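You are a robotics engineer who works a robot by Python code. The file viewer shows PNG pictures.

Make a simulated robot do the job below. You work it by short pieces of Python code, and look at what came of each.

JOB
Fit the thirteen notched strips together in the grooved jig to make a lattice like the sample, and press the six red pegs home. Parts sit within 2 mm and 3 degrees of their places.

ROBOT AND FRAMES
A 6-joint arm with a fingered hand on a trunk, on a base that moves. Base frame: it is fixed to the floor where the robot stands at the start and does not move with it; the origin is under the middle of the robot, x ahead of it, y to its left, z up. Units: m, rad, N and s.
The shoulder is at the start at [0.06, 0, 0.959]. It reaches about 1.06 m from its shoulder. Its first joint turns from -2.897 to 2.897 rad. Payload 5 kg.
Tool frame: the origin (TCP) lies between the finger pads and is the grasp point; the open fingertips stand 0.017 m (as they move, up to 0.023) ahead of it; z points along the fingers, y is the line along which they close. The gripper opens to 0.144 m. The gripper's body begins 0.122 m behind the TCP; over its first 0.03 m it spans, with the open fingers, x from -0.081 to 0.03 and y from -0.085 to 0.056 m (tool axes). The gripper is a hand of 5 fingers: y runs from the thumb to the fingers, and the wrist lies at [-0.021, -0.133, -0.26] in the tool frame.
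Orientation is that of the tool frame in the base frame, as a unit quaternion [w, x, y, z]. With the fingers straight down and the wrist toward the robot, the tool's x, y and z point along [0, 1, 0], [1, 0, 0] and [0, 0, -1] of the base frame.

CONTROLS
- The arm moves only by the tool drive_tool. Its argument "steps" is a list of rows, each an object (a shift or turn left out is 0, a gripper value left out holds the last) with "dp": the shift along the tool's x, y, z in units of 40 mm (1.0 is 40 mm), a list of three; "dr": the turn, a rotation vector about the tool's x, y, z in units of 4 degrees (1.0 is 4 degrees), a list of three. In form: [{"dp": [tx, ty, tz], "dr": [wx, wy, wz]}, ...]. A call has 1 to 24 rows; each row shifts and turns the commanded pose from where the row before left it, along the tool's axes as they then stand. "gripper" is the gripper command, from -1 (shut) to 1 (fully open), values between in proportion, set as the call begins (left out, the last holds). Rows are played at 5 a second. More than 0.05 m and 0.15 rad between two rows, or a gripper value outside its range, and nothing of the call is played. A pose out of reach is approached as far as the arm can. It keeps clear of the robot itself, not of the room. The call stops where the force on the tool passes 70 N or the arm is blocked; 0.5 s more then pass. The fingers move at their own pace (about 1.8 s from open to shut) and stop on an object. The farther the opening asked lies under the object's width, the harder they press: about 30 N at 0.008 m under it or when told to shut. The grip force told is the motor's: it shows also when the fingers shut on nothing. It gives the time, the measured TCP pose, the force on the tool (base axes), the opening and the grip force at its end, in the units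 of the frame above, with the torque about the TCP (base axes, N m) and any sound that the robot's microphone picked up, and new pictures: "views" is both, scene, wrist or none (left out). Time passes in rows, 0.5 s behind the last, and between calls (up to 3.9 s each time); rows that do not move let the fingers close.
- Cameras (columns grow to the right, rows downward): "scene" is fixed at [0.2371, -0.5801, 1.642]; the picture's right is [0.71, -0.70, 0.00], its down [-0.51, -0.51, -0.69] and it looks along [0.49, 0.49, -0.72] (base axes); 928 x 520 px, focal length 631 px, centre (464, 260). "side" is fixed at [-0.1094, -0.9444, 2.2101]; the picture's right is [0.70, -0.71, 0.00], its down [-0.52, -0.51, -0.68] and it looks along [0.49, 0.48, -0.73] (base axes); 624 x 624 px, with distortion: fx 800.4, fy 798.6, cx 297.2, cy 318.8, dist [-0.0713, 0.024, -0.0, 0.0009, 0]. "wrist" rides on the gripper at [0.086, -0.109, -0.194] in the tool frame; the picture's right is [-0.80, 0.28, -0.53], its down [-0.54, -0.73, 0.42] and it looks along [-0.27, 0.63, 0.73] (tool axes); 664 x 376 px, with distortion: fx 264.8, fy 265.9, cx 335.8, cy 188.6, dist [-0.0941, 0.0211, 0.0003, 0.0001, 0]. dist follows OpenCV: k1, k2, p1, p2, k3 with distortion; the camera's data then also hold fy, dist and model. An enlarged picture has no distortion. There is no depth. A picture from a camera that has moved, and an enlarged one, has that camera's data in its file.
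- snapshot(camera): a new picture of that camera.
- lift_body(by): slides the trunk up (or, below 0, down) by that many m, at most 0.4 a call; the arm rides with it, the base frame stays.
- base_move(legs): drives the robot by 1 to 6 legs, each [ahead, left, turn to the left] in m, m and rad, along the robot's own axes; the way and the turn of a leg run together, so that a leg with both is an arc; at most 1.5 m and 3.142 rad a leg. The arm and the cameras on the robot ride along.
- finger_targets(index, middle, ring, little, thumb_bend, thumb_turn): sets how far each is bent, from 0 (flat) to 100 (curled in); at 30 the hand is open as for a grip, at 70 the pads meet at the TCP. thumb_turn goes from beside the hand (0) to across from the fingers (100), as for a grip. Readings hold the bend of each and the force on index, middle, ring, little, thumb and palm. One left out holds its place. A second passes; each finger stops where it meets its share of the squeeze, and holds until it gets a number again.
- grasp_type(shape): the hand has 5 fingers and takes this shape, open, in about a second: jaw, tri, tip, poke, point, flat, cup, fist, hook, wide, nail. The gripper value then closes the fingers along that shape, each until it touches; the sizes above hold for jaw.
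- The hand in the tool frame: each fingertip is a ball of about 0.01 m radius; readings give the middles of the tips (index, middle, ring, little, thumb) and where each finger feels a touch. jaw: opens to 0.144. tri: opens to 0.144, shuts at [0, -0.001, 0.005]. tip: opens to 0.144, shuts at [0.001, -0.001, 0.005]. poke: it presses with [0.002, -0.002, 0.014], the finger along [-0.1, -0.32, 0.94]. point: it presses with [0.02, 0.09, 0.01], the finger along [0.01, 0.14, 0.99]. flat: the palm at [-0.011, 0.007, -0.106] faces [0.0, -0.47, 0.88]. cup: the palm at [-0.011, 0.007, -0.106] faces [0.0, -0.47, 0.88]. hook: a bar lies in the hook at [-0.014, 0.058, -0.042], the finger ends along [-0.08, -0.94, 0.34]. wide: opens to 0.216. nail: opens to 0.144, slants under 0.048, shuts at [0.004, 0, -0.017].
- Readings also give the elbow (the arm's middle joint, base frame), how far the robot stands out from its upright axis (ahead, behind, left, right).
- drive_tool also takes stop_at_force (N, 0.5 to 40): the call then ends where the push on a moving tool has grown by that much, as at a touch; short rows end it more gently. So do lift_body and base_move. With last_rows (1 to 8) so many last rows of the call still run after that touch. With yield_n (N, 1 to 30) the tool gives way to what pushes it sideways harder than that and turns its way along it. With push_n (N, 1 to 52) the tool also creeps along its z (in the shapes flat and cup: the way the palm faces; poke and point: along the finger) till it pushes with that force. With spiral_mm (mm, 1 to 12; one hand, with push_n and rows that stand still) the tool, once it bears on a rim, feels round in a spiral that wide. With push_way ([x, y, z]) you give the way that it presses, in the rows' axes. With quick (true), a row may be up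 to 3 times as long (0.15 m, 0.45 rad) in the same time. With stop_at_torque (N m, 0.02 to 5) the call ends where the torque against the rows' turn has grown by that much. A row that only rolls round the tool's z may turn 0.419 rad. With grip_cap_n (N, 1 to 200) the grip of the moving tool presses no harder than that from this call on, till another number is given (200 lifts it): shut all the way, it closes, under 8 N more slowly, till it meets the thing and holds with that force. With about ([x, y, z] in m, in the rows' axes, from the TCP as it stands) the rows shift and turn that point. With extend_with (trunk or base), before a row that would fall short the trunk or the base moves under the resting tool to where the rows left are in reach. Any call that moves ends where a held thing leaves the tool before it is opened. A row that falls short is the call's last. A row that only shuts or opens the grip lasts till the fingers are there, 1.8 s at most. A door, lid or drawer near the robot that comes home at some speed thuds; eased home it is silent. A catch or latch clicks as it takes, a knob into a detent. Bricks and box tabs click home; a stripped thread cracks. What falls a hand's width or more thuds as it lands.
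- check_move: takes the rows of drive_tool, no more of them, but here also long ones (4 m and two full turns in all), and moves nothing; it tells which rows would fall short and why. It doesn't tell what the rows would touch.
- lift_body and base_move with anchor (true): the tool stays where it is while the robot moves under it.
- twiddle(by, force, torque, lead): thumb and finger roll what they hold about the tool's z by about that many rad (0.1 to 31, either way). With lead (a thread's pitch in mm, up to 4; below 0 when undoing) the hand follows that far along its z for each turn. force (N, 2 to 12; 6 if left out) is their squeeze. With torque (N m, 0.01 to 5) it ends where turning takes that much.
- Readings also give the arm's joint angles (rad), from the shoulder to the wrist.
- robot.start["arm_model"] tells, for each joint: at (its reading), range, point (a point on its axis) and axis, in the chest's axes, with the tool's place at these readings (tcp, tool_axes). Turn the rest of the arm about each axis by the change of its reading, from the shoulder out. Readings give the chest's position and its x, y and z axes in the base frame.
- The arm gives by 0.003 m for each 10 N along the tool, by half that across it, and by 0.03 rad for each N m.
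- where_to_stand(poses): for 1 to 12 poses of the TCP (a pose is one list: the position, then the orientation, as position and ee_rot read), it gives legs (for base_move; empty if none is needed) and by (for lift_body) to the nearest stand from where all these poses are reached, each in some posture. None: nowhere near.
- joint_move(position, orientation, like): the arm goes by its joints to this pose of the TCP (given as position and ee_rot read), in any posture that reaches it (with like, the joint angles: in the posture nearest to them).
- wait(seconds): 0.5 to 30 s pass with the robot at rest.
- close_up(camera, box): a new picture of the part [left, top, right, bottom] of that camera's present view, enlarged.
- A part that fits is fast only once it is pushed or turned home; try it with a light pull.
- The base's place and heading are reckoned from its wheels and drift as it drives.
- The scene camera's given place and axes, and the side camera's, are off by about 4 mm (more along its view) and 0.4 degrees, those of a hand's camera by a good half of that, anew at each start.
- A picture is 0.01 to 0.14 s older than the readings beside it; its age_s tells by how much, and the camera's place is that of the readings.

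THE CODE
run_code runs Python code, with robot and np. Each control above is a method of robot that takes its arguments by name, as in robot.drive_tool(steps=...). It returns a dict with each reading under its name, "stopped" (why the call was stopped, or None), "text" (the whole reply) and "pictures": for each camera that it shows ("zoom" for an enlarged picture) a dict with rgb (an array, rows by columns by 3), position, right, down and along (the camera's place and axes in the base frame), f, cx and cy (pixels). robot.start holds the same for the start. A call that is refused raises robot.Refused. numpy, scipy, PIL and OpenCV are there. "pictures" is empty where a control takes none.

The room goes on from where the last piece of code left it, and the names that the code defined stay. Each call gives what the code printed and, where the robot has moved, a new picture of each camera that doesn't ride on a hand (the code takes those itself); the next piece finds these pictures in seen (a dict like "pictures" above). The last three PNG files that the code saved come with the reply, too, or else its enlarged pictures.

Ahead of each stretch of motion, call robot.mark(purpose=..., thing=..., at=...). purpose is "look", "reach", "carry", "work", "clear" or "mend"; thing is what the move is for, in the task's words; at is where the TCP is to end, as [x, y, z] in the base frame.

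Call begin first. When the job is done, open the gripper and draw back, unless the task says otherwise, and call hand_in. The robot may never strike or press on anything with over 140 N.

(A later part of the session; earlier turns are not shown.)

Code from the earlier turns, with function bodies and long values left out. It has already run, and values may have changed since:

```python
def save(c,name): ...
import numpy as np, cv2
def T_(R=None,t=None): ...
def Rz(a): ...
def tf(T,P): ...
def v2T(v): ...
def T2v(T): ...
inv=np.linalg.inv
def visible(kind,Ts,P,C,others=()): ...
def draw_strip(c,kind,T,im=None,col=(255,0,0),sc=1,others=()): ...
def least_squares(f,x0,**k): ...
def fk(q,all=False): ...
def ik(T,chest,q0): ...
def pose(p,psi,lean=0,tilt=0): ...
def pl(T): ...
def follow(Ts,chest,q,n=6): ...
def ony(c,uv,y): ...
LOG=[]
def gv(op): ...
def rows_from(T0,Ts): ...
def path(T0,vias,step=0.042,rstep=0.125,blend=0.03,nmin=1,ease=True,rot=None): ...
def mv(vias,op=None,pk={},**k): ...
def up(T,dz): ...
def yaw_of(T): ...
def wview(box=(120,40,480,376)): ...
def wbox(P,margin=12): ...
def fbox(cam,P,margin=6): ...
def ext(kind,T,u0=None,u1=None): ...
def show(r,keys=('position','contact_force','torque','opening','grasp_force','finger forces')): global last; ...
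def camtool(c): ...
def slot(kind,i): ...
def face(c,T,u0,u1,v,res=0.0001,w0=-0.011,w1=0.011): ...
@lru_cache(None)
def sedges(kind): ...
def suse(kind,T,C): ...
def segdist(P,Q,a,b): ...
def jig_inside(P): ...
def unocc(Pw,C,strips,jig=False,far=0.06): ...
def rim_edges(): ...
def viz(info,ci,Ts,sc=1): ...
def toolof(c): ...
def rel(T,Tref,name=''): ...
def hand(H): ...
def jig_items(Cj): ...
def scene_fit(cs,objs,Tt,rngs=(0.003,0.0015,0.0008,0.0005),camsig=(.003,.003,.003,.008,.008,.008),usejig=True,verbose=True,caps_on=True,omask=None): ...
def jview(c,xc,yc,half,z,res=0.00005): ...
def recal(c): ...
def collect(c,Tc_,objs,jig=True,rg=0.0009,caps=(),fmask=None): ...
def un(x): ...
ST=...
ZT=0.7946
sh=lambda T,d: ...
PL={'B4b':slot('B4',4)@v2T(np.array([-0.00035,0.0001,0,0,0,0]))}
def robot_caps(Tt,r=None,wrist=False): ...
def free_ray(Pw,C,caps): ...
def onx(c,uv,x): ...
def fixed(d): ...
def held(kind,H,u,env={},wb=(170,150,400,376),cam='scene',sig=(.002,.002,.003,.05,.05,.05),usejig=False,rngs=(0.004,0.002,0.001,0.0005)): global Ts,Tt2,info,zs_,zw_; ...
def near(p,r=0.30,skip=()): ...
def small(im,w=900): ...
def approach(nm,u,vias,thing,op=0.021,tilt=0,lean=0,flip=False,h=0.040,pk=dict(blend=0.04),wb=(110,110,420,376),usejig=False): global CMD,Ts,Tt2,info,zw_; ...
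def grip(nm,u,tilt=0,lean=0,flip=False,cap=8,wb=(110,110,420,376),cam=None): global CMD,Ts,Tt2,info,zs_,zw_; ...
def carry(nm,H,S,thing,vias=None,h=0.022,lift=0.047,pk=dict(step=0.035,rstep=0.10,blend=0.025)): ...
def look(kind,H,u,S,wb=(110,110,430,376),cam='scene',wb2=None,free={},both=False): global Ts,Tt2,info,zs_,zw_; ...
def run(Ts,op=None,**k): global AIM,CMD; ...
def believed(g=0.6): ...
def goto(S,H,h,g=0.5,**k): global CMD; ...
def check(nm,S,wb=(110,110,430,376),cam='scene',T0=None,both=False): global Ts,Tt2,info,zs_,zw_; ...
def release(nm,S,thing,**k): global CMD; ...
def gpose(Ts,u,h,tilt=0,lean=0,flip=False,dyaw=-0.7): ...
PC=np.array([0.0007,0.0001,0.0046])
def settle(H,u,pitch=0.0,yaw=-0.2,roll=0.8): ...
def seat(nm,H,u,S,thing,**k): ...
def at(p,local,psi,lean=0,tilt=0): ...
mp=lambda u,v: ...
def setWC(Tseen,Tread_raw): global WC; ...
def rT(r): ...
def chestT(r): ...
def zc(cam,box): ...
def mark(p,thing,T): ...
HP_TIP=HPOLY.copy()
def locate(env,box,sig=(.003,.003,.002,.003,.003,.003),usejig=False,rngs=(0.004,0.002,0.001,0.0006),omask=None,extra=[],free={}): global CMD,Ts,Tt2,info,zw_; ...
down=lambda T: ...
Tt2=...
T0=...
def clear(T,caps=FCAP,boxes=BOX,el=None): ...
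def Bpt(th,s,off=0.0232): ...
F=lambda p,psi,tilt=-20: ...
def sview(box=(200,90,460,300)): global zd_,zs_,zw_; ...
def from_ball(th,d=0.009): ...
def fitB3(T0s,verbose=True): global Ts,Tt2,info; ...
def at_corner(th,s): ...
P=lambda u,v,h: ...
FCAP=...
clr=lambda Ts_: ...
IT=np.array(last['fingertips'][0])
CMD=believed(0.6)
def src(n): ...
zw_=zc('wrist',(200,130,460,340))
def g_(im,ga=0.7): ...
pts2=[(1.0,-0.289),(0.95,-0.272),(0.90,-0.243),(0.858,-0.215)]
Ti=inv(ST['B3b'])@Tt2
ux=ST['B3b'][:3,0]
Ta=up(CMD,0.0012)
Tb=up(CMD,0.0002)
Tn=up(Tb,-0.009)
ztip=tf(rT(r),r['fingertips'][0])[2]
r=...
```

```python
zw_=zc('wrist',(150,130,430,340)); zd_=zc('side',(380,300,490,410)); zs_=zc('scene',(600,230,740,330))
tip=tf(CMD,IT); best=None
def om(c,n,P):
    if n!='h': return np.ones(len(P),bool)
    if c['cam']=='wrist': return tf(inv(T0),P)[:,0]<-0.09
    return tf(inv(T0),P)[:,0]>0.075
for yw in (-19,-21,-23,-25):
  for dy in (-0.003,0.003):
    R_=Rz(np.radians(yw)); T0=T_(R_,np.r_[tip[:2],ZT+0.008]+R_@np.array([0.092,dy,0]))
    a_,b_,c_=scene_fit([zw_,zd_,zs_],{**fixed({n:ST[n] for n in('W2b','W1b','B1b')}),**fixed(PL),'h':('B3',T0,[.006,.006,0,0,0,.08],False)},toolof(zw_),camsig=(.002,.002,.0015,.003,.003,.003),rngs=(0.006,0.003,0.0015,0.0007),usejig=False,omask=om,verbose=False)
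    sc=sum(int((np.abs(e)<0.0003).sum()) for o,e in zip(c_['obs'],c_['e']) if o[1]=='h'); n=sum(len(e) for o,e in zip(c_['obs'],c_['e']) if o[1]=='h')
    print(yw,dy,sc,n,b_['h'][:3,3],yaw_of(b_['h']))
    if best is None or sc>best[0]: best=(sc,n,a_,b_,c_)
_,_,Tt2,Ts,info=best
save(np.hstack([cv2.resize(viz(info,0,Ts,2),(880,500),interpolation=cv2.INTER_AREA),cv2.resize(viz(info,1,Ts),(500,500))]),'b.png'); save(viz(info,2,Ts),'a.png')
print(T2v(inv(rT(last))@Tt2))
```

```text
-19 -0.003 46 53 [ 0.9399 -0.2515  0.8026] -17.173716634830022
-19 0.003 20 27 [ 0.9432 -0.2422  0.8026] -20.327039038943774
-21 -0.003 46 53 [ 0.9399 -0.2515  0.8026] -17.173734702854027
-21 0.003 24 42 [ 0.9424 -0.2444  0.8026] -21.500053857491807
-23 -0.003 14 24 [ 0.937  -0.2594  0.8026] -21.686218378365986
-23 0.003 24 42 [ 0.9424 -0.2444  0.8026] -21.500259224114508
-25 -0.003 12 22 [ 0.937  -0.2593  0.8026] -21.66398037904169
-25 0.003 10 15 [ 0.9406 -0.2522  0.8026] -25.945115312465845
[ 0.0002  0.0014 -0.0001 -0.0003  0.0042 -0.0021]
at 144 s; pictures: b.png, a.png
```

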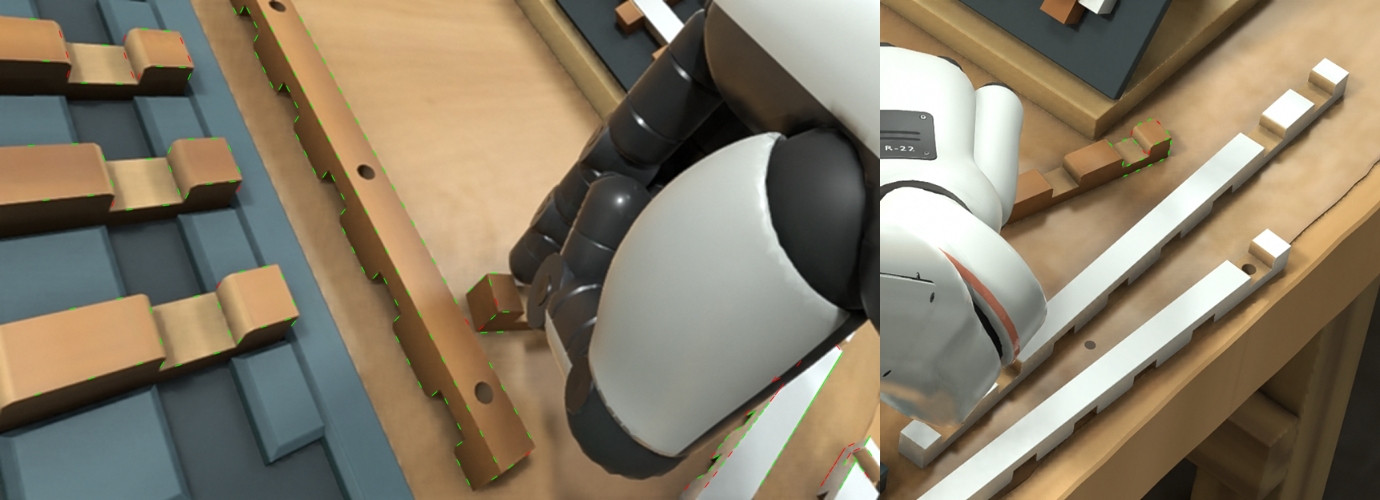

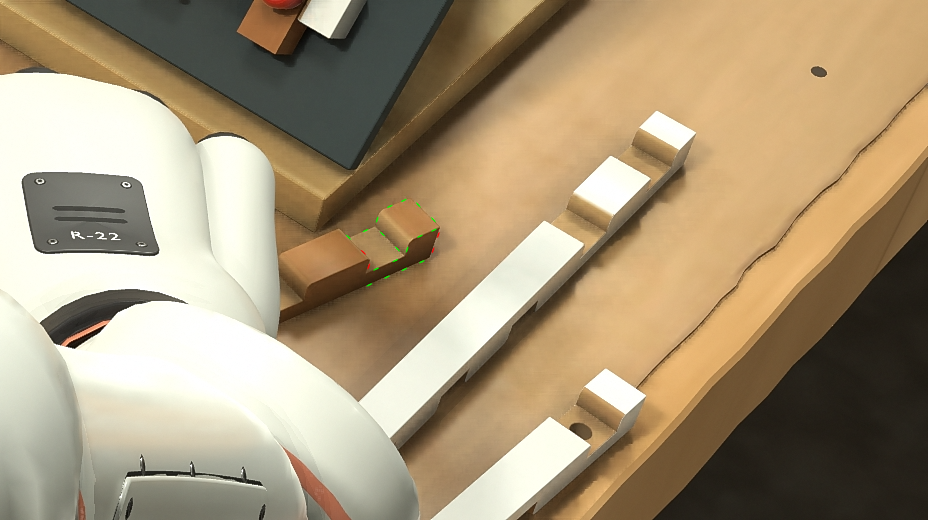

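```python
ST['B3b']=Ts['h']@T_(Rz(np.pi),[0,0,0])
seen_=set()
for L_ in LOG:
    if L_.get('shape')=='tip':
        k_=round(L_['opening'],2)
        if k_ not in seen_: seen_.add(k_); print(L_['opening'],L_['fingertips'])
print(HP_TIP); print(PC)
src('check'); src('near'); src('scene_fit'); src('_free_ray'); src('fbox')
```

```text
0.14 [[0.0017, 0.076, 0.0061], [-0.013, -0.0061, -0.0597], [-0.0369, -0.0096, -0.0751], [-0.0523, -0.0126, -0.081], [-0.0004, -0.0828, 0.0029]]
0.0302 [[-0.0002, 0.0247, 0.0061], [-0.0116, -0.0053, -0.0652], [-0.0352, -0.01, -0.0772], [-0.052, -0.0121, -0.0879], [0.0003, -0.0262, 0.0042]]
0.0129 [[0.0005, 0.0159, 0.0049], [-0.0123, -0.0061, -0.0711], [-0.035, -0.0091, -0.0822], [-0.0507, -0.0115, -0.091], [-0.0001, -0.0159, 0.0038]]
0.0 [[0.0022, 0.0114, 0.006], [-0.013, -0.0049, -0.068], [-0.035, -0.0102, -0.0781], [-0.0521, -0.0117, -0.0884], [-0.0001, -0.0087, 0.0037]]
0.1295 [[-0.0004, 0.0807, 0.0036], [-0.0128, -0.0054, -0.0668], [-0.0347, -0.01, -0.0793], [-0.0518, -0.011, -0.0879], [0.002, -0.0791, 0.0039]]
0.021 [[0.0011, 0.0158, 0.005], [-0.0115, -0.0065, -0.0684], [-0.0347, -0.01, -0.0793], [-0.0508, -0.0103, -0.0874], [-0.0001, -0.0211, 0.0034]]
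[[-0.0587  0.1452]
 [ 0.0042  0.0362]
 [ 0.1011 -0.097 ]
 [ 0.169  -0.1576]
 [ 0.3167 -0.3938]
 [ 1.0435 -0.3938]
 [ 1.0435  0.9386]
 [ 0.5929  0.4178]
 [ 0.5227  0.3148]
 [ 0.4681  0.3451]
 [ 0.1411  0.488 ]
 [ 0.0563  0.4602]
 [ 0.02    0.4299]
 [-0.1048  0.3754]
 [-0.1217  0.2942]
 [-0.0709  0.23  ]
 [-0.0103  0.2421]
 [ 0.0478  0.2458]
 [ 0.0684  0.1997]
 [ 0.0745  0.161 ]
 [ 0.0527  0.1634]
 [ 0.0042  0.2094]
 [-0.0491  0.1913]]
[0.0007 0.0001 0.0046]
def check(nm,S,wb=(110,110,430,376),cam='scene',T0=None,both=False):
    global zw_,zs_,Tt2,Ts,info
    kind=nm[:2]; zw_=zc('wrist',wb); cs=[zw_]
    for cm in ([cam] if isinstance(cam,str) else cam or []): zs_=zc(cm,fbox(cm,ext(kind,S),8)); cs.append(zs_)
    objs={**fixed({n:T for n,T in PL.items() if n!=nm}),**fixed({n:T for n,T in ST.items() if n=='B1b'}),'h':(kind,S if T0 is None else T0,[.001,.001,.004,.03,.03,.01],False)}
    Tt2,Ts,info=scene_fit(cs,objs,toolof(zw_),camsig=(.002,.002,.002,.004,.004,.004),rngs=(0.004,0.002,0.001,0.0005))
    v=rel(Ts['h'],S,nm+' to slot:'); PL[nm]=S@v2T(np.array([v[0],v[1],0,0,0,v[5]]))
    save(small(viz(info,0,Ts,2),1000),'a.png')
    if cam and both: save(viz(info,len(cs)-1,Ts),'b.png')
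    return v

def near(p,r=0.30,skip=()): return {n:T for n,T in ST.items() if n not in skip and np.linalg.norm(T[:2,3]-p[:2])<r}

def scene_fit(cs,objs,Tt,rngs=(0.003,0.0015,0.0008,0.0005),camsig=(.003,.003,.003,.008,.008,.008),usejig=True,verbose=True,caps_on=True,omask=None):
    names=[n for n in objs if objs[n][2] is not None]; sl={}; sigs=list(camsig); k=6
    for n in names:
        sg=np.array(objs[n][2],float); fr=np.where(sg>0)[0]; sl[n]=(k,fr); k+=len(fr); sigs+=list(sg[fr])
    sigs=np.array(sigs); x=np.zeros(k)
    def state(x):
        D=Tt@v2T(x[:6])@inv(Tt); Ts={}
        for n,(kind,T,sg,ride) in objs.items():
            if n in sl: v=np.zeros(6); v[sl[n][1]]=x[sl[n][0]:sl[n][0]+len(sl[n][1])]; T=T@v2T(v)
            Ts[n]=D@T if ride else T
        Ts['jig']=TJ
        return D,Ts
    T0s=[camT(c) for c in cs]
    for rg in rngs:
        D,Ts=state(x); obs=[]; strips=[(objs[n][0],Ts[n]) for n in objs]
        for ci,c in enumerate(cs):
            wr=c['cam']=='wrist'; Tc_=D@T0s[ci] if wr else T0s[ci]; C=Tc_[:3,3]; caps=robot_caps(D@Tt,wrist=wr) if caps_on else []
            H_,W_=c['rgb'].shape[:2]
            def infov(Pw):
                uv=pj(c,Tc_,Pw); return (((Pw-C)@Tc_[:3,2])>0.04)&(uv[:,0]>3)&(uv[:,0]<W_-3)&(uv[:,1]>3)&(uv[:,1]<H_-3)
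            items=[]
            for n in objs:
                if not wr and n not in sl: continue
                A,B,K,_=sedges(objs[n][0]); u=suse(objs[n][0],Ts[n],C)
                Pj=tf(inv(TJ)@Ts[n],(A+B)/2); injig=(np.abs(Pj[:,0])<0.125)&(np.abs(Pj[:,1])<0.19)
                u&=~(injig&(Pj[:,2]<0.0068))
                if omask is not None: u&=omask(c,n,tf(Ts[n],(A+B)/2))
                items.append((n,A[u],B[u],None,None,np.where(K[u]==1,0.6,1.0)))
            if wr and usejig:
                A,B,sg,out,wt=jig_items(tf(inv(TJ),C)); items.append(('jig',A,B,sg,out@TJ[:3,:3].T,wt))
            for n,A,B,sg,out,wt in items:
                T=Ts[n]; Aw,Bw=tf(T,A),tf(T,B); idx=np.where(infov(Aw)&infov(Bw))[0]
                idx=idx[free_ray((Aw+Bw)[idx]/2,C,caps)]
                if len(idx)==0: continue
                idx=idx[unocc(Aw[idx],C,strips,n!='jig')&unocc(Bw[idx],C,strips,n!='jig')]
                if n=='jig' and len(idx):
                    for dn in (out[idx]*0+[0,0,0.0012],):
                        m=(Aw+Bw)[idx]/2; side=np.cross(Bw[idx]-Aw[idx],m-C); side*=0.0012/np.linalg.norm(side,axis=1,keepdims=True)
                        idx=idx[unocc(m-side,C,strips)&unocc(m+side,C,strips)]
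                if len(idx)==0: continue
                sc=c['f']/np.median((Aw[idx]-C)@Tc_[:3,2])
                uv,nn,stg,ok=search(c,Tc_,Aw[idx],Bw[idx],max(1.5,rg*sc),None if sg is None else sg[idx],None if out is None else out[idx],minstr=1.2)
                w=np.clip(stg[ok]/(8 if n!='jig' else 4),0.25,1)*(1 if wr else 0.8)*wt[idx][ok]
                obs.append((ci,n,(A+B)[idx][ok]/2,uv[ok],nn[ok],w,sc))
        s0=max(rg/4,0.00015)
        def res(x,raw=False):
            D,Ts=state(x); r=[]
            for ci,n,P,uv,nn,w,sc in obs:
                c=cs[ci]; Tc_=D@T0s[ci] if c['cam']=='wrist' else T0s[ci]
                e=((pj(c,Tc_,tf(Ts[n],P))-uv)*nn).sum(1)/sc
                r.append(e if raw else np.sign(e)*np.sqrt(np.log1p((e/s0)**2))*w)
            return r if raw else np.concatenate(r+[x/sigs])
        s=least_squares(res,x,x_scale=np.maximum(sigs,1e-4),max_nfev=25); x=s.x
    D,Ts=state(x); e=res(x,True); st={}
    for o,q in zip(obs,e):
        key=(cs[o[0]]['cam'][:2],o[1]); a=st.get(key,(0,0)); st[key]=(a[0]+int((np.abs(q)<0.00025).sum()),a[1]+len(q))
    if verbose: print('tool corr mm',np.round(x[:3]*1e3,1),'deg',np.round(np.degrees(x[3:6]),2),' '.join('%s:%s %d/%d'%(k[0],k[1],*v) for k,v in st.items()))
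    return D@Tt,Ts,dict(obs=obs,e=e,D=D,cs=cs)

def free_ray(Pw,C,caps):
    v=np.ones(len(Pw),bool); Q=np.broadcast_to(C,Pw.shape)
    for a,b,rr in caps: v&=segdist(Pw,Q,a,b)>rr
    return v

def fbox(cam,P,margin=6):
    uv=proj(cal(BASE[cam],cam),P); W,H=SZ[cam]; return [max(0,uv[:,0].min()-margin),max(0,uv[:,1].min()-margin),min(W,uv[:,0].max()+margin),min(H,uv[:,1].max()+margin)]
at 144 s; pictures: none, as the robot has not moved
```

```python
CMD=Tt2.copy(); u=0.023; th='brown strip (col. 6 of 8)'
mark('reach',th,gpose(ST['B3b'],u,0.0143))
r=mv([up(CMD,0.025),gpose(ST['B3b'],u,0.075)],pk=dict(blend=0.02,step=0.03))
r=show(robot.grasp_type(shape='tip')); HPOLY=HP_TIP; CMD=rT(r)
r=run(path(CMD,[gpose(ST['B3b'],u,0.040)],step=0.007),op=0.021)
zw_=zc('wrist',(110,110,420,376))
Tt2,Ts,info=scene_fit([zw_],fixed({**near(ST['B3b'][:3,3]),**PL}),toolof(zw_),camsig=(.002,.002,.002,.003,.003,.003),usejig=False,rngs=(0.004,0.002,0.001,0.0005))
CMD=Tt2.copy(); print('pinch in strip frame',np.round(tf(inv(ST['B3b'])@Tt2,PC)*1e3,1)); save(small(viz(info,0,Ts,2)),'a.png')
```

```text
position=[0.9123, -0.2393, 0.8735]; contact_force=[0.0, 0.0, -0.6]; torque=[0.03, -0.03, -0.06]; opening=0.0; grasp_force=0.1; finger forces=[0.0, 0.0, 0.0, 0.0, 0.0, 0.1]
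   aim-meas mm [-2.4  1.1 -0.7] deg [-0.21  0.15  0.08] tips [0.0042, -0.0014, 0.004] [0.0084, -0.0056, -0.0579]
position=[0.912, -0.2389, 0.8736]; contact_force=[0.5, -0.2, -0.2]; torque=[-0.01, -0.01, -0.03]; opening=0.1332; grasp_force=0.1; finger forces=[0.0, 0.0, 0.1, 0.1, 0.1, 0.0]
position=[0.9159, -0.2388, 0.8387]; contact_force=[-0.5, -0.1, -0.6]; torque=[-0.01, 0.01, -0.03]; opening=0.0283; grasp_force=3.6; finger forces=[0.0, 0.0, 0.1, 0.1, 0.0, 0.0]
   aim-meas mm [ 0.9 -0.5 -0.5] deg [-0.11  0.02  0.19] tips [0.002, 0.0213, 0.0065] [-0.0003, -0.0311, 0.0048]
tool corr mm [ 0.  -2.   0.9] deg [-0.1  -0.15  0.08] wr:B1b 66/67 wr:W2b 100/113 wr:B3b 36/64 wr:B4a 4/6 wr:B3a 19/27
pinch in strip frame [21.7 -1.9 32. ]
at 149 s; pictures: scene, side, a.png
```

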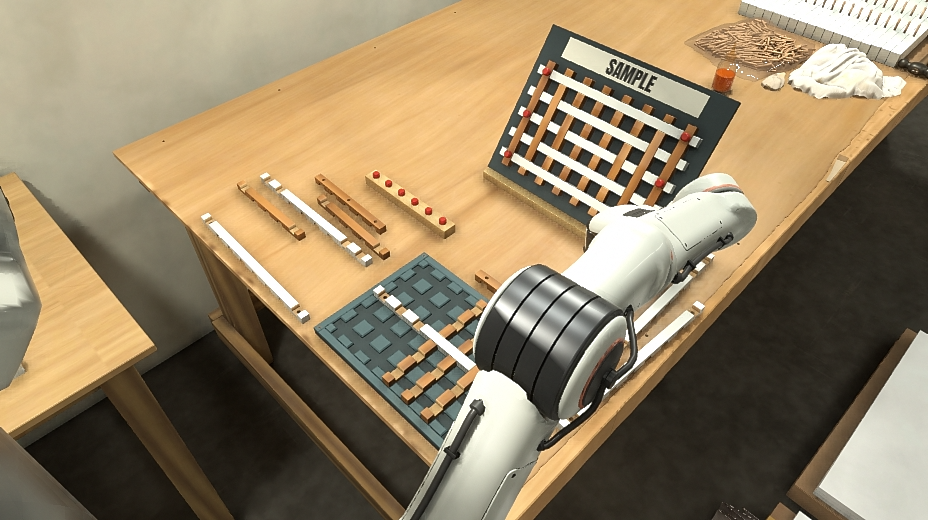

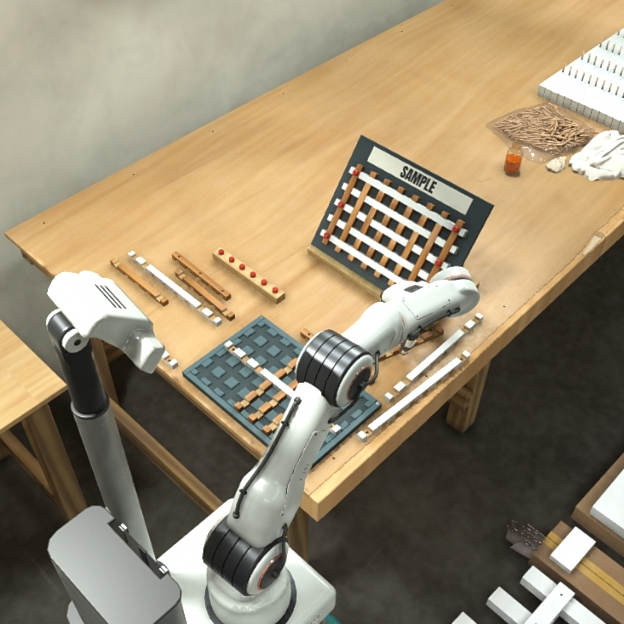

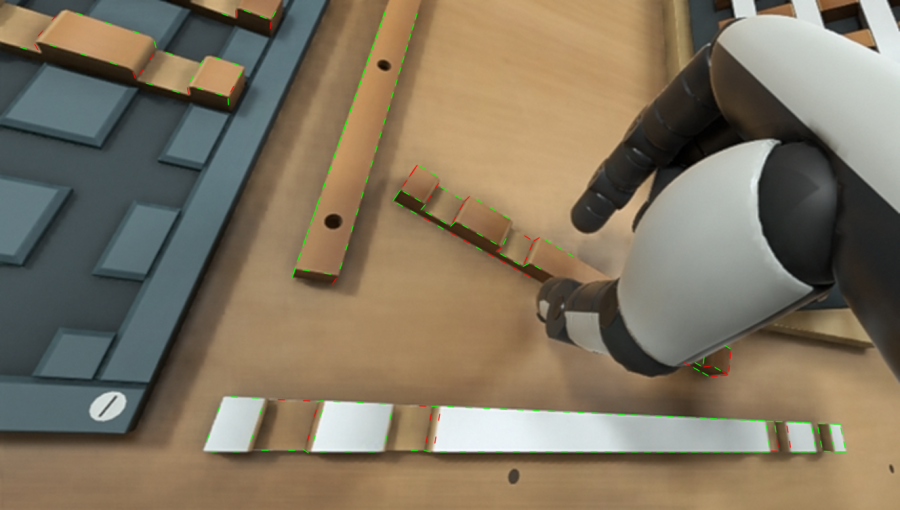

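```python
Tt2,Ts,info=scene_fit([zw_],{**fixed({**near(ST['B3b'][:3,3],skip=('B3b',)),**PL}),'B3b':('B3',ST['B3b'],[.002,.002,0,0,0,.01],False)},toolof(zw_),camsig=(.002,.002,.002,.003,.003,.003),usejig=True,rngs=(0.003,0.0015,0.001,0.0005))
rel(Ts['B3b'],ST['B3b'],'B3b'); ST['B3b']=Ts['B3b']; CMD=Tt2.copy()
H=grip('B3b',u,cam=None)
```

```text
tool corr mm [ 0.  -2.   0.9] deg [-0.1  -0.15  0.08] wr:B1b 66/67 wr:W2b 99/113 wr:B4a 4/6 wr:B3a 20/27 wr:B3b 45/64 wr:jig 19/44
B3b along 0.30 across -0.15 up 0.00 mm; roll 0.00 pitch(+u down) 0.00 yaw 0.09 deg
STOP: stopped in row 7: the force on the tool changed by as much as was asked; the commanded pos; position=[0.9139, -0.2391, 0.8126]; contact_force=[-0.1, -0.3, 0.6]; torque=[0.05, 0.02, -0.01]; opening=0.0211; grasp_force=0.0; finger forces=[0.5, 0.0, 0.1, 0.0, 0.1, 0.0]
    touch : [[0.0048, 0.0214, 0.0176], None, None, None, None]
   aim-meas mm [-0.6  0.5  2.9] deg [-0.21  0.15  0.1 ] tips [0.001, 0.0197, 0.0063] [-0.0003, -0.0217, 0.0033]
pinch height 13.4
position=[0.9144, -0.2408, 0.8124]; contact_force=[1.2, 0.3, 4.9]; torque=[0.12, -0.03, 0.02]; opening=0.0139; grasp_force=7.7; finger forces=[11.9, 0.0, 0.0, 0.0, 7.3, 0.1]
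    mean force : [0.88, 0.65, 3.85]
    touch : [[0.003, 0.0121, 0.0103], None, None, None, [0.0006, -0.0086, 0.0037]]
   aim-meas mm [ 1.   1.5 -0.2] deg [ 0.34 -0.05 -0.11] tips [0.001, 0.0154, 0.0047] [0.0004, -0.0161, 0.0045]
tool corr mm [-0.1 -1.5 -0.5] deg [-0.09 -0.02  0.04] wr:B1b 58/59 wr:W2b 98/110 wr:h 45/61
moved along 0.76 across -0.29 up -0.30 mm; roll 0.38 pitch(+u down) 0.04 yaw 1.59 deg
in hand [-20.6    0.5   10.3    0.53   0.11  -2.33] top at the pinch [ 2.33 -0.33  2.33]
at 153 s; pictures: scene, side, a.png
```

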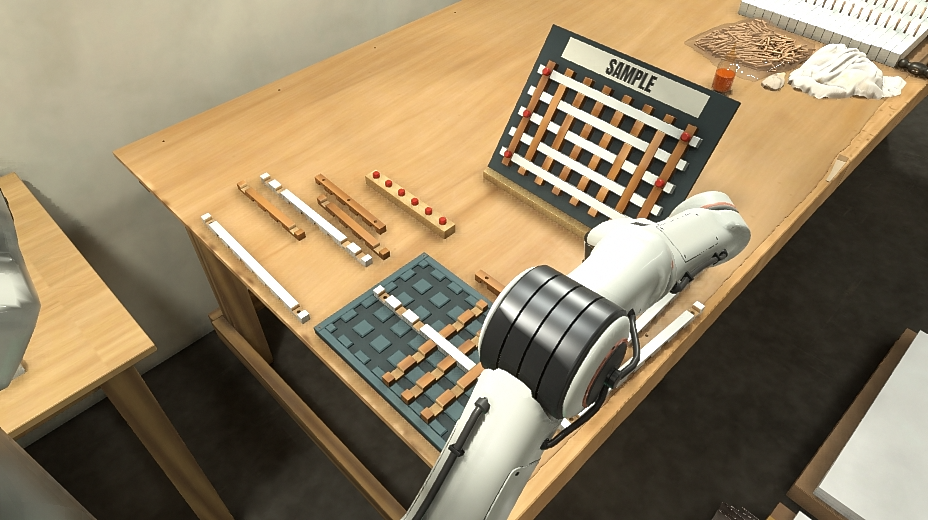

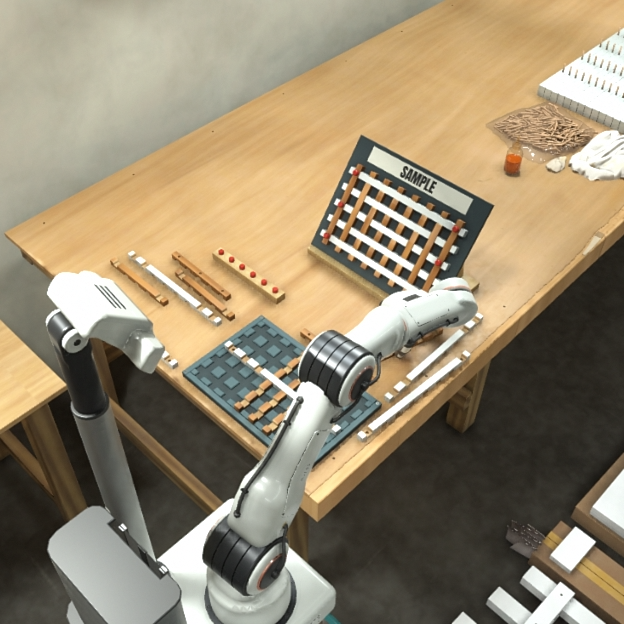

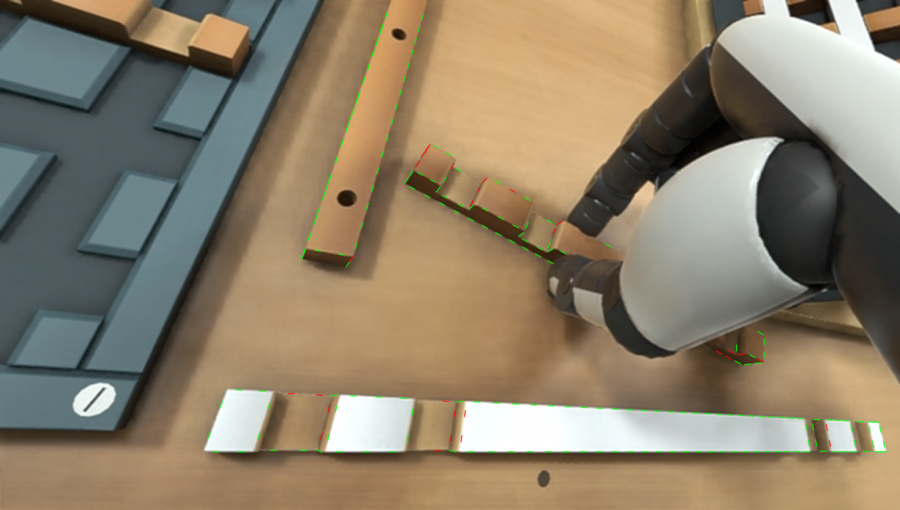

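```python
H=settle(H,u,pitch=1.0,yaw=-0.8)
S=slot('B3',5)@T_(Rz(np.pi),[0,0,0])
va=up(CMD,0.05); va[:3,3]+=ST['B3b'][:3,0]*0.05
r=carry('B3b',H,S,th,vias=[va],lift=0.04)
H=look('B3',H,u,S,cam='side',both=True)
```

```text
position=[0.6225, -0.0672, 0.8435]; contact_force=[-0.3, -0.2, -0.3]; torque=[-0.02, 0.01, 0.01]; opening=0.0119; grasp_force=8.1; finger forces=[7.5, 0.0, 0.0, 0.0, 7.5, 0.0]
    touch : [[0.0009, 0.0077, 0.0054], None, None, None, [0.0013, -0.0079, 0.0034]]
   aim-meas mm [-0.9  2.1 -3. ] deg [-0.23 -0.42 -0.17] tips [0.001, 0.0154, 0.0047] [0.0012, -0.0175, 0.0047]
tool corr mm [ 0.  -1.2 -1.8] deg [-0.08  0.06  0.03] wr:B4b 63/79 wr:B4a 39/58 wr:W3 20/20 wr:B3a 6/8 wr:B1b 27/35 wr:h 53/61 wr:jig 80/126
in hand [-20.2    0.    11.1   -1.16   1.79  -0.81] top at the pinch [ 2.5  -0.44  2.53]
to slot: along 1.09 across 1.44 up 19.17 mm; roll -1.72 pitch(+u down) -1.36 yaw -0.18 deg
at 157 s; pictures: scene, side, a.png, b.png
```

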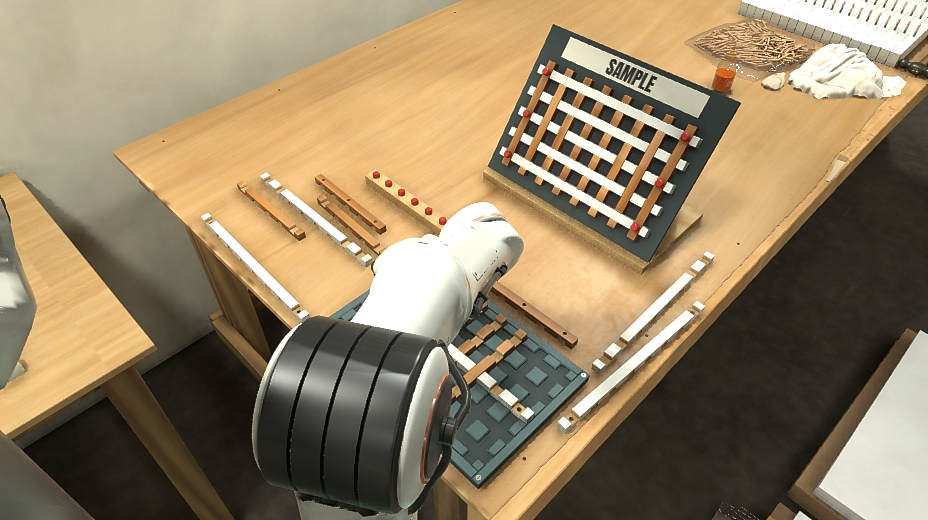

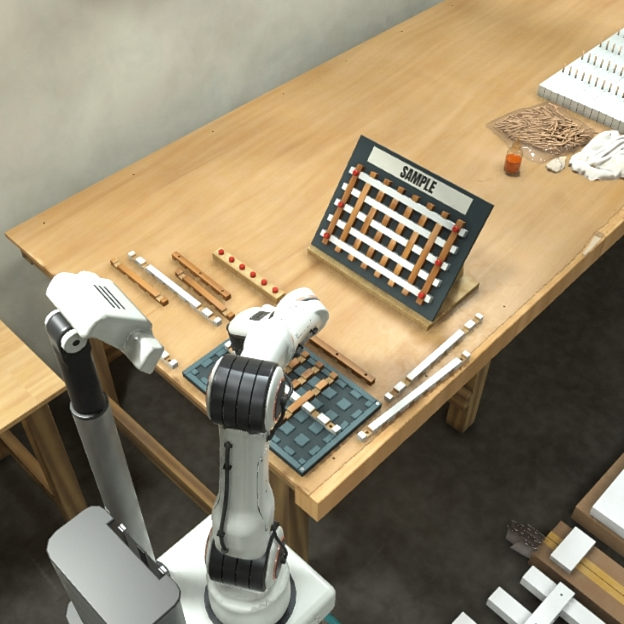

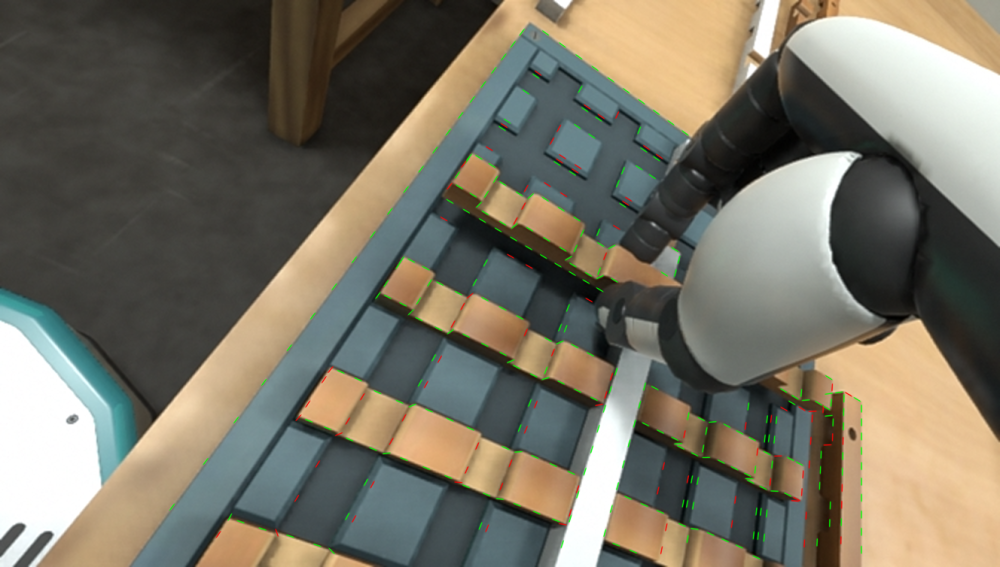

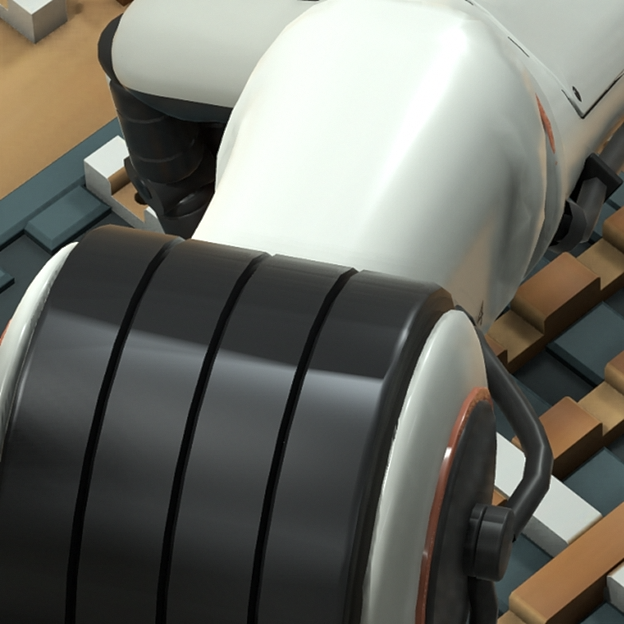

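```python
H,ok=seat('B3b',H,u,S,th,cam=None); print(ok)
```

```text
seen-aim mm [ 0.7 -1.5  2.1] deg [0.26 0.58 0.21]
position=[0.6227, -0.0644, 0.835]; contact_force=[0.3, 0.7, 0.3]; torque=[0.05, 0.0, -0.01]; opening=0.0118; grasp_force=8.1; finger forces=[7.5, 0.1, 0.0, 0.0, 7.6, 0.0]
    touch : [[0.001, 0.0077, 0.0047], None, None, None, [0.0019, -0.0077, 0.0045]]
   aim-meas mm [-0.9 -0.6 -0.2] deg [0.13 0.04 0.29] tips [0.001, 0.0154, 0.0047] [0.0012, -0.0175, 0.0047]
tool corr mm [ 0.8 -1.6 -1.6] deg [-0.06  0.04  0.01] wr:B4b 59/78 wr:B4a 39/55 wr:W3 16/17 wr:B3a 6/8 wr:B1b 29/35 wr:h 54/61 wr:jig 85/133
in hand [-20.1   -0.1   10.7   -1.3    1.79  -0.87] top at the pinch [ 2.66 -0.66  2.11]
to slot: along 0.77 across -0.70 up 11.64 mm; roll -0.14 pitch(+u down) 0.06 yaw 0.33 deg
   seen-aim mm [ 0.6  0.8 -0.7] deg [-0.01 -0.06 -0.26]
STOP: stopped in row 4: the force on the tool changed by as much as was asked; the commanded pos; position=[0.6242, -0.0651, 0.8309]; contact_force=[-1.3, 0.1, -0.6]; torque=[0.03, 0.05, -0.01]; opening=0.0119; grasp_force=8.3; finger forces=[7.8, 0.0, 0.1, 0.1, 7.5, 0.0]
    touch : [[0.0014, 0.0078, 0.0047], None, None, None, [0.0005, -0.0085, 0.0039]]
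   aim-meas mm [0.5 0.4 2.5] deg [ 0.15  0.04 -0.11] tips [0.001, 0.0154, 0.0047] [0.0012, -0.0175, 0.0047]
tool corr mm [ 0.8 -0.8  0.8] deg [0.02 0.01 0.01] wr:B4b 61/78 wr:B4a 40/56 wr:W3 13/16 wr:B3a 8/8 wr:B1b 26/37 wr:h 41/50 wr:jig 86/143
in hand [-19.8   -0.1   11.1   -1.91   2.53  -0.93] top at the pinch [ 2.78 -0.77  2.21]
to slot: along -0.24 across 0.50 up 5.78 mm; roll -0.75 pitch(+u down) -0.71 yaw -0.12 deg
position=[0.6244, -0.0652, 0.8311]; contact_force=[-0.7, 0.4, 0.0]; torque=[0.01, 0.0, -0.04]; opening=0.0175; grasp_force=0.0; finger forces=[0.4, 0.1, 0.0, 0.0, 0.0, 0.0]
    mean force : [-0.45, 0.04, 0.43]
   aim-meas mm [ 0.2 -0.   0.6] deg [0.02 0.14 0.08] tips [0.0011, 0.0191, 0.0053] [0.0006, -0.0207, 0.0053]
tool corr mm [ 0.8 -0.8  0.8] deg [0.   0.   0.01] wr:B4b 59/77 wr:B4a 40/56 wr:W3 14/17 wr:B3a 8/8 wr:B1b 29/36 wr:h 38/47 wr:jig 88/141
B3b to slot: along 0.37 across 0.67 up 0.77 mm; roll -0.49 pitch(+u down) -0.10 yaw 0.09 deg
True
at 161 s; pictures: scene, side, a.png
```

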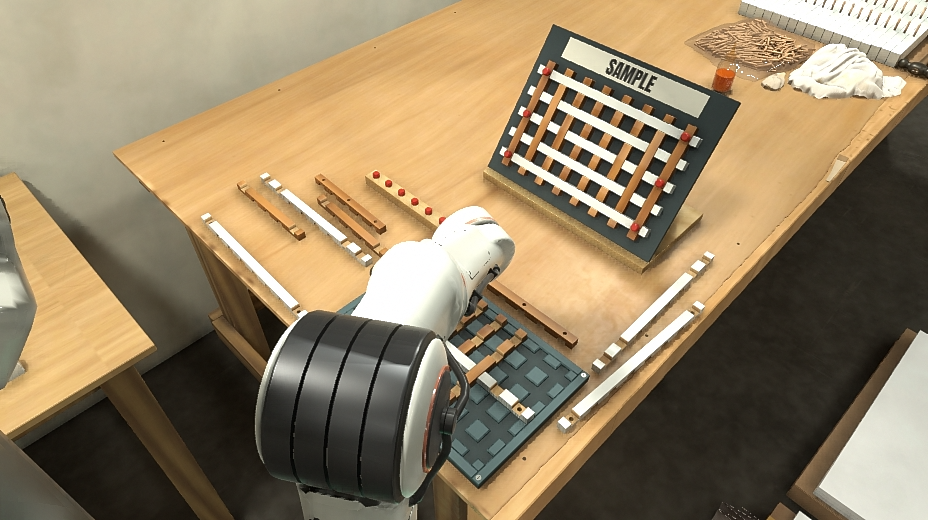

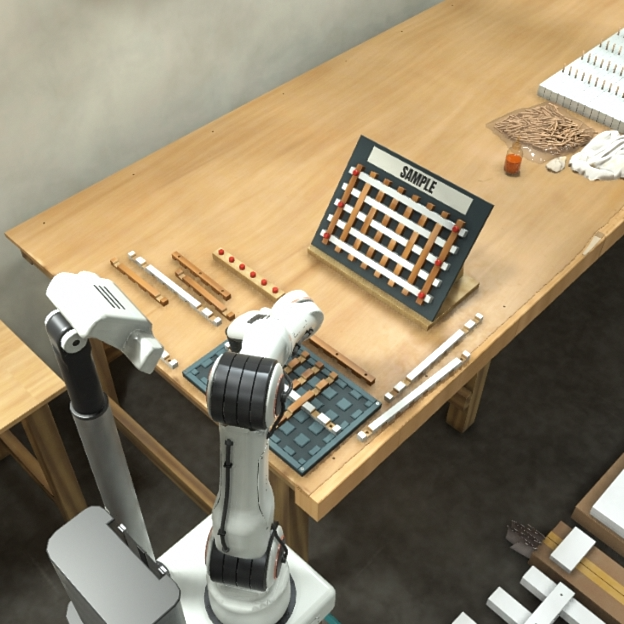

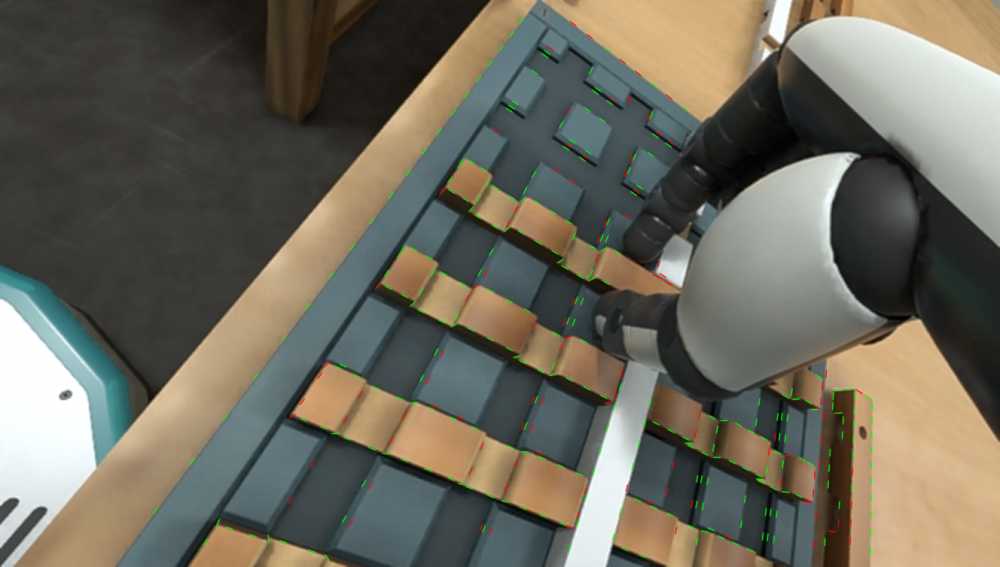

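```python
ch=chestT(last); q0=np.array(last['joint angles'])
ST['W2b']=ST['W2b']@T_(Rz(np.pi),[0,0,0]) if abs(yaw_of(ST['W2b']))<90 else ST['W2b']
print(yaw_of(ST['W2b']))
Tg=gpose(ST['W2b'],0,0.0134)
for row in (3,1):
    S=slot('W2',row); Tp=at(S[:3,3]+[0,0,0.01],PC,0)
    V=[up(CMD,0.04),up(Tg,0.03),Tg,up(Tg,0.05),at([0.87,-0.30,ZT+0.07],PC,80),at([0.76,-0.2,ZT+0.075],PC,35),up(Tp,0.03),Tp]
    for (q_,e_),Tv in zip(follow(V,ch,q0,n=12),V): print(np.round(q_,2),np.round(e_,4),clear(Tv,FCAP)[0])
    print(robot.check_move(steps=rows_from(CMD,V))['text'][:600])
```

```text
-179.71222132635978
[-0.57  0.05  0.    2.06  0.5   0.91 -1.71] 0.0 (322, 'fist', 'lattice')
[ 0.04  0.92  0.    0.85  0.13  1.72 -2.24] 0.0 (39, 'fist', 'board')
[ 0.04  0.93  0.    0.89  0.16  1.66 -2.25] 0.0 (26, 'fist', 'board')
[ 0.04  0.91  0.    0.81  0.1   1.77 -2.23] 0.0 (44, 'fist', 'lattice')
[ 0.01  0.48  0.    1.49  0.32  1.36 -2.08] 0.0 (105, 'fist', 'lattice')
[-0.34 -0.    0.    2.12  0.27  0.5  -0.71] 0.0 (200, 'fist', 'lattice')
[-0.77 -0.03  0.    2.19 -0.97  0.74  1.13] 0.0 (280, 'index3', 'lattice')
[-0.77  0.01  0.    2.22 -1.03  0.68  1.25] 0.0 (274, 'index3', 'lattice')
every row is in reach
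fingertips at the last pose, as now bent (base frame): [[0.706, -0.131, 0.823], [0.683, -0.144, 0.912], [0.681, -0.168, 0.922], [0.68, -0.185, 0.929], [0.666, -0.132, 0.824]]
[-0.57  0.05  0.    2.06  0.5   0.91 -1.71] 0.0 (322, 'fist', 'lattice')
[ 0.04  0.92  0.    0.85  0.13  1.72 -2.24] 0.0 (39, 'fist', 'board')
[ 0.04  0.93  0.    0.89  0.16  1.66 -2.25] 0.0 (26, 'fist', 'board')
[ 0.04  0.91  0.    0.81  0.1   1.77 -2.23] 0.0 (44, 'fist', 'lattice')
[ 0.01  0.48  0.    1.49  0.32  1.36 -2.08] 0.0 (105, 'fist', 'lattice')
[-0.34 -0.    0.    2.12  0.27  0.5  -0.71] 0.0 (200, 'fist', 'lattice')
[-0.95 -0.2   0.    2.35 -1.03  0.87  1.27] 0.0 (366, 'index3', 'lattice')
[-0.95 -0.14  0.    2.39 -1.09  0.8   1.38] 0.0 (361, 'index3', 'lattice')
every row is in reach
fingertips at the last pose, as now bent (base frame): [[0.618, -0.132, 0.823], [0.595, -0.145, 0.912], [0.593, -0.169, 0.922], [0.592, -0.186, 0.929], [0.578, -0.133, 0.824]]
at 161 s; pictures: scene, side
```

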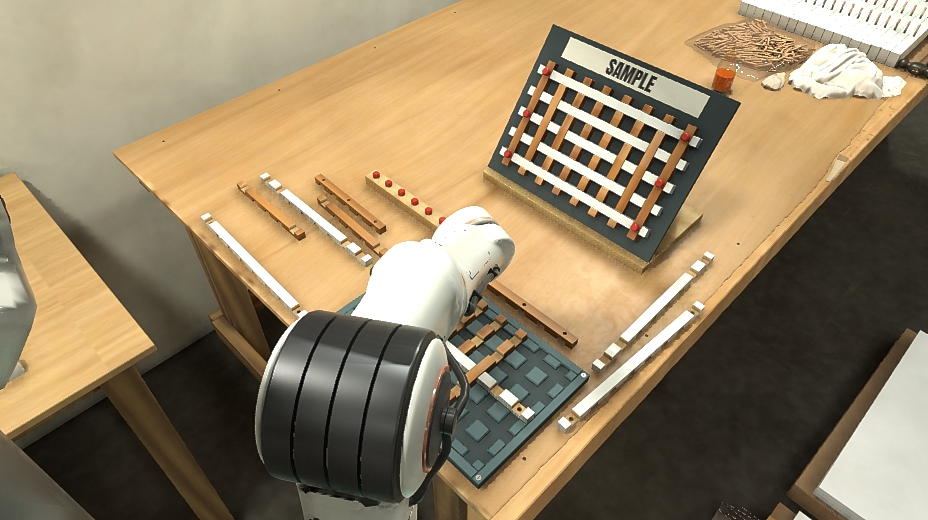

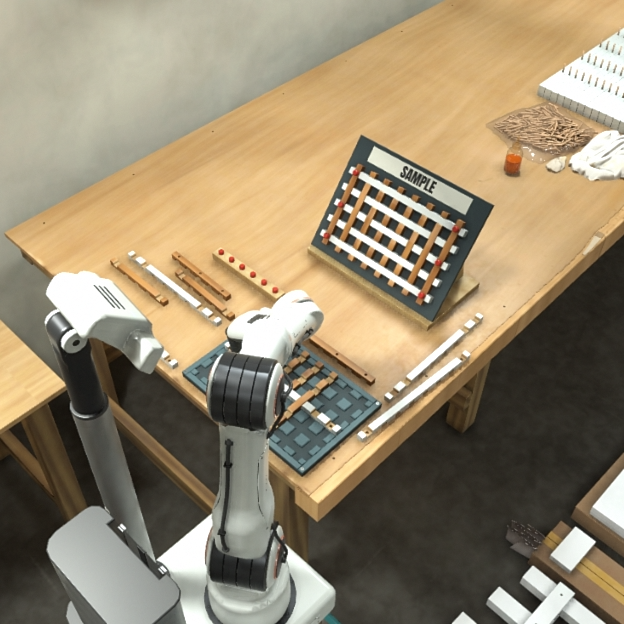

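```python
th='white strip (row 4 of 5)'; u=0.0
Tg=gpose(ST['W2b'],u,0.040); va=up(Tg,0.025); va[:3,3]+=[-0.04,0.01,0]
approach('W2b',u,[up(CMD,0.045),va],th,op=None)
def verify(names,cams=('scene','side'),P=None):
    """fit placed strips in the fixed cameras only"""
    global Ts,info
    P=np.vstack([ext(n[:2],PL[n]) for n in names]) if P is None else P
    cs=[zc(cm,fbox(cm,P,8)) for cm in cams]
    objs={**fixed({n:T for n,T in PL.items() if n not in names}),**{n:(n[:2],PL[n],[.001,.001,.003,.02,.02,.01],False) for n in names}}
    _,Ts_x,inf=scene_fit(cs,objs,rT(last),camsig=(1e-4,)*6,usejig=False,rngs=(0.003,0.0015,0.0008,0.0005))
    for n in names: rel(Ts_x[n],PL[n],n)
    save(cs[0]['rgb'],'b.png'); return Ts_x,inf,cs
_=verify(['B3b','B4b'])
```

```text
position=[0.9663, -0.3176, 0.8409]; contact_force=[0.4, 0.0, 0.2]; torque=[0.0, 0.03, -0.03]; opening=0.0184; grasp_force=0.0; finger forces=[0.1, 0.0, 0.0, 0.1, 0.0, 0.0]
   aim-meas mm [-1.2  0.3  1.7] deg [-0.11 -0.11  0.34] tips [0.0012, 0.0198, 0.0062] [0.0006, -0.0207, 0.0053]
tool corr mm [-0.8 -1.1  0. ] deg [0.53 0.   0.07] wr:B1b 10/16 wr:W2b 81/116 wr:W1b 105/125
pinch in strip frame [ 0.5 -1.4 33.4]
tool corr mm [0. 0. 0.] deg [0. 0. 0.] sc:B3b 82/85 sc:B4b 78/81 si:B3b 81/84 si:B4b 80/81
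B3b along -0.43 across -0.33 up 0.39 mm; roll -0.00 pitch(+u down) 0.00 yaw -0.05 deg
B4b along 0.49 across 0.23 up -0.00 mm; roll 0.01 pitch(+u down) -0.05 yaw -0.01 deg
at 165 s; pictures: scene, side, a.png, b.png
```

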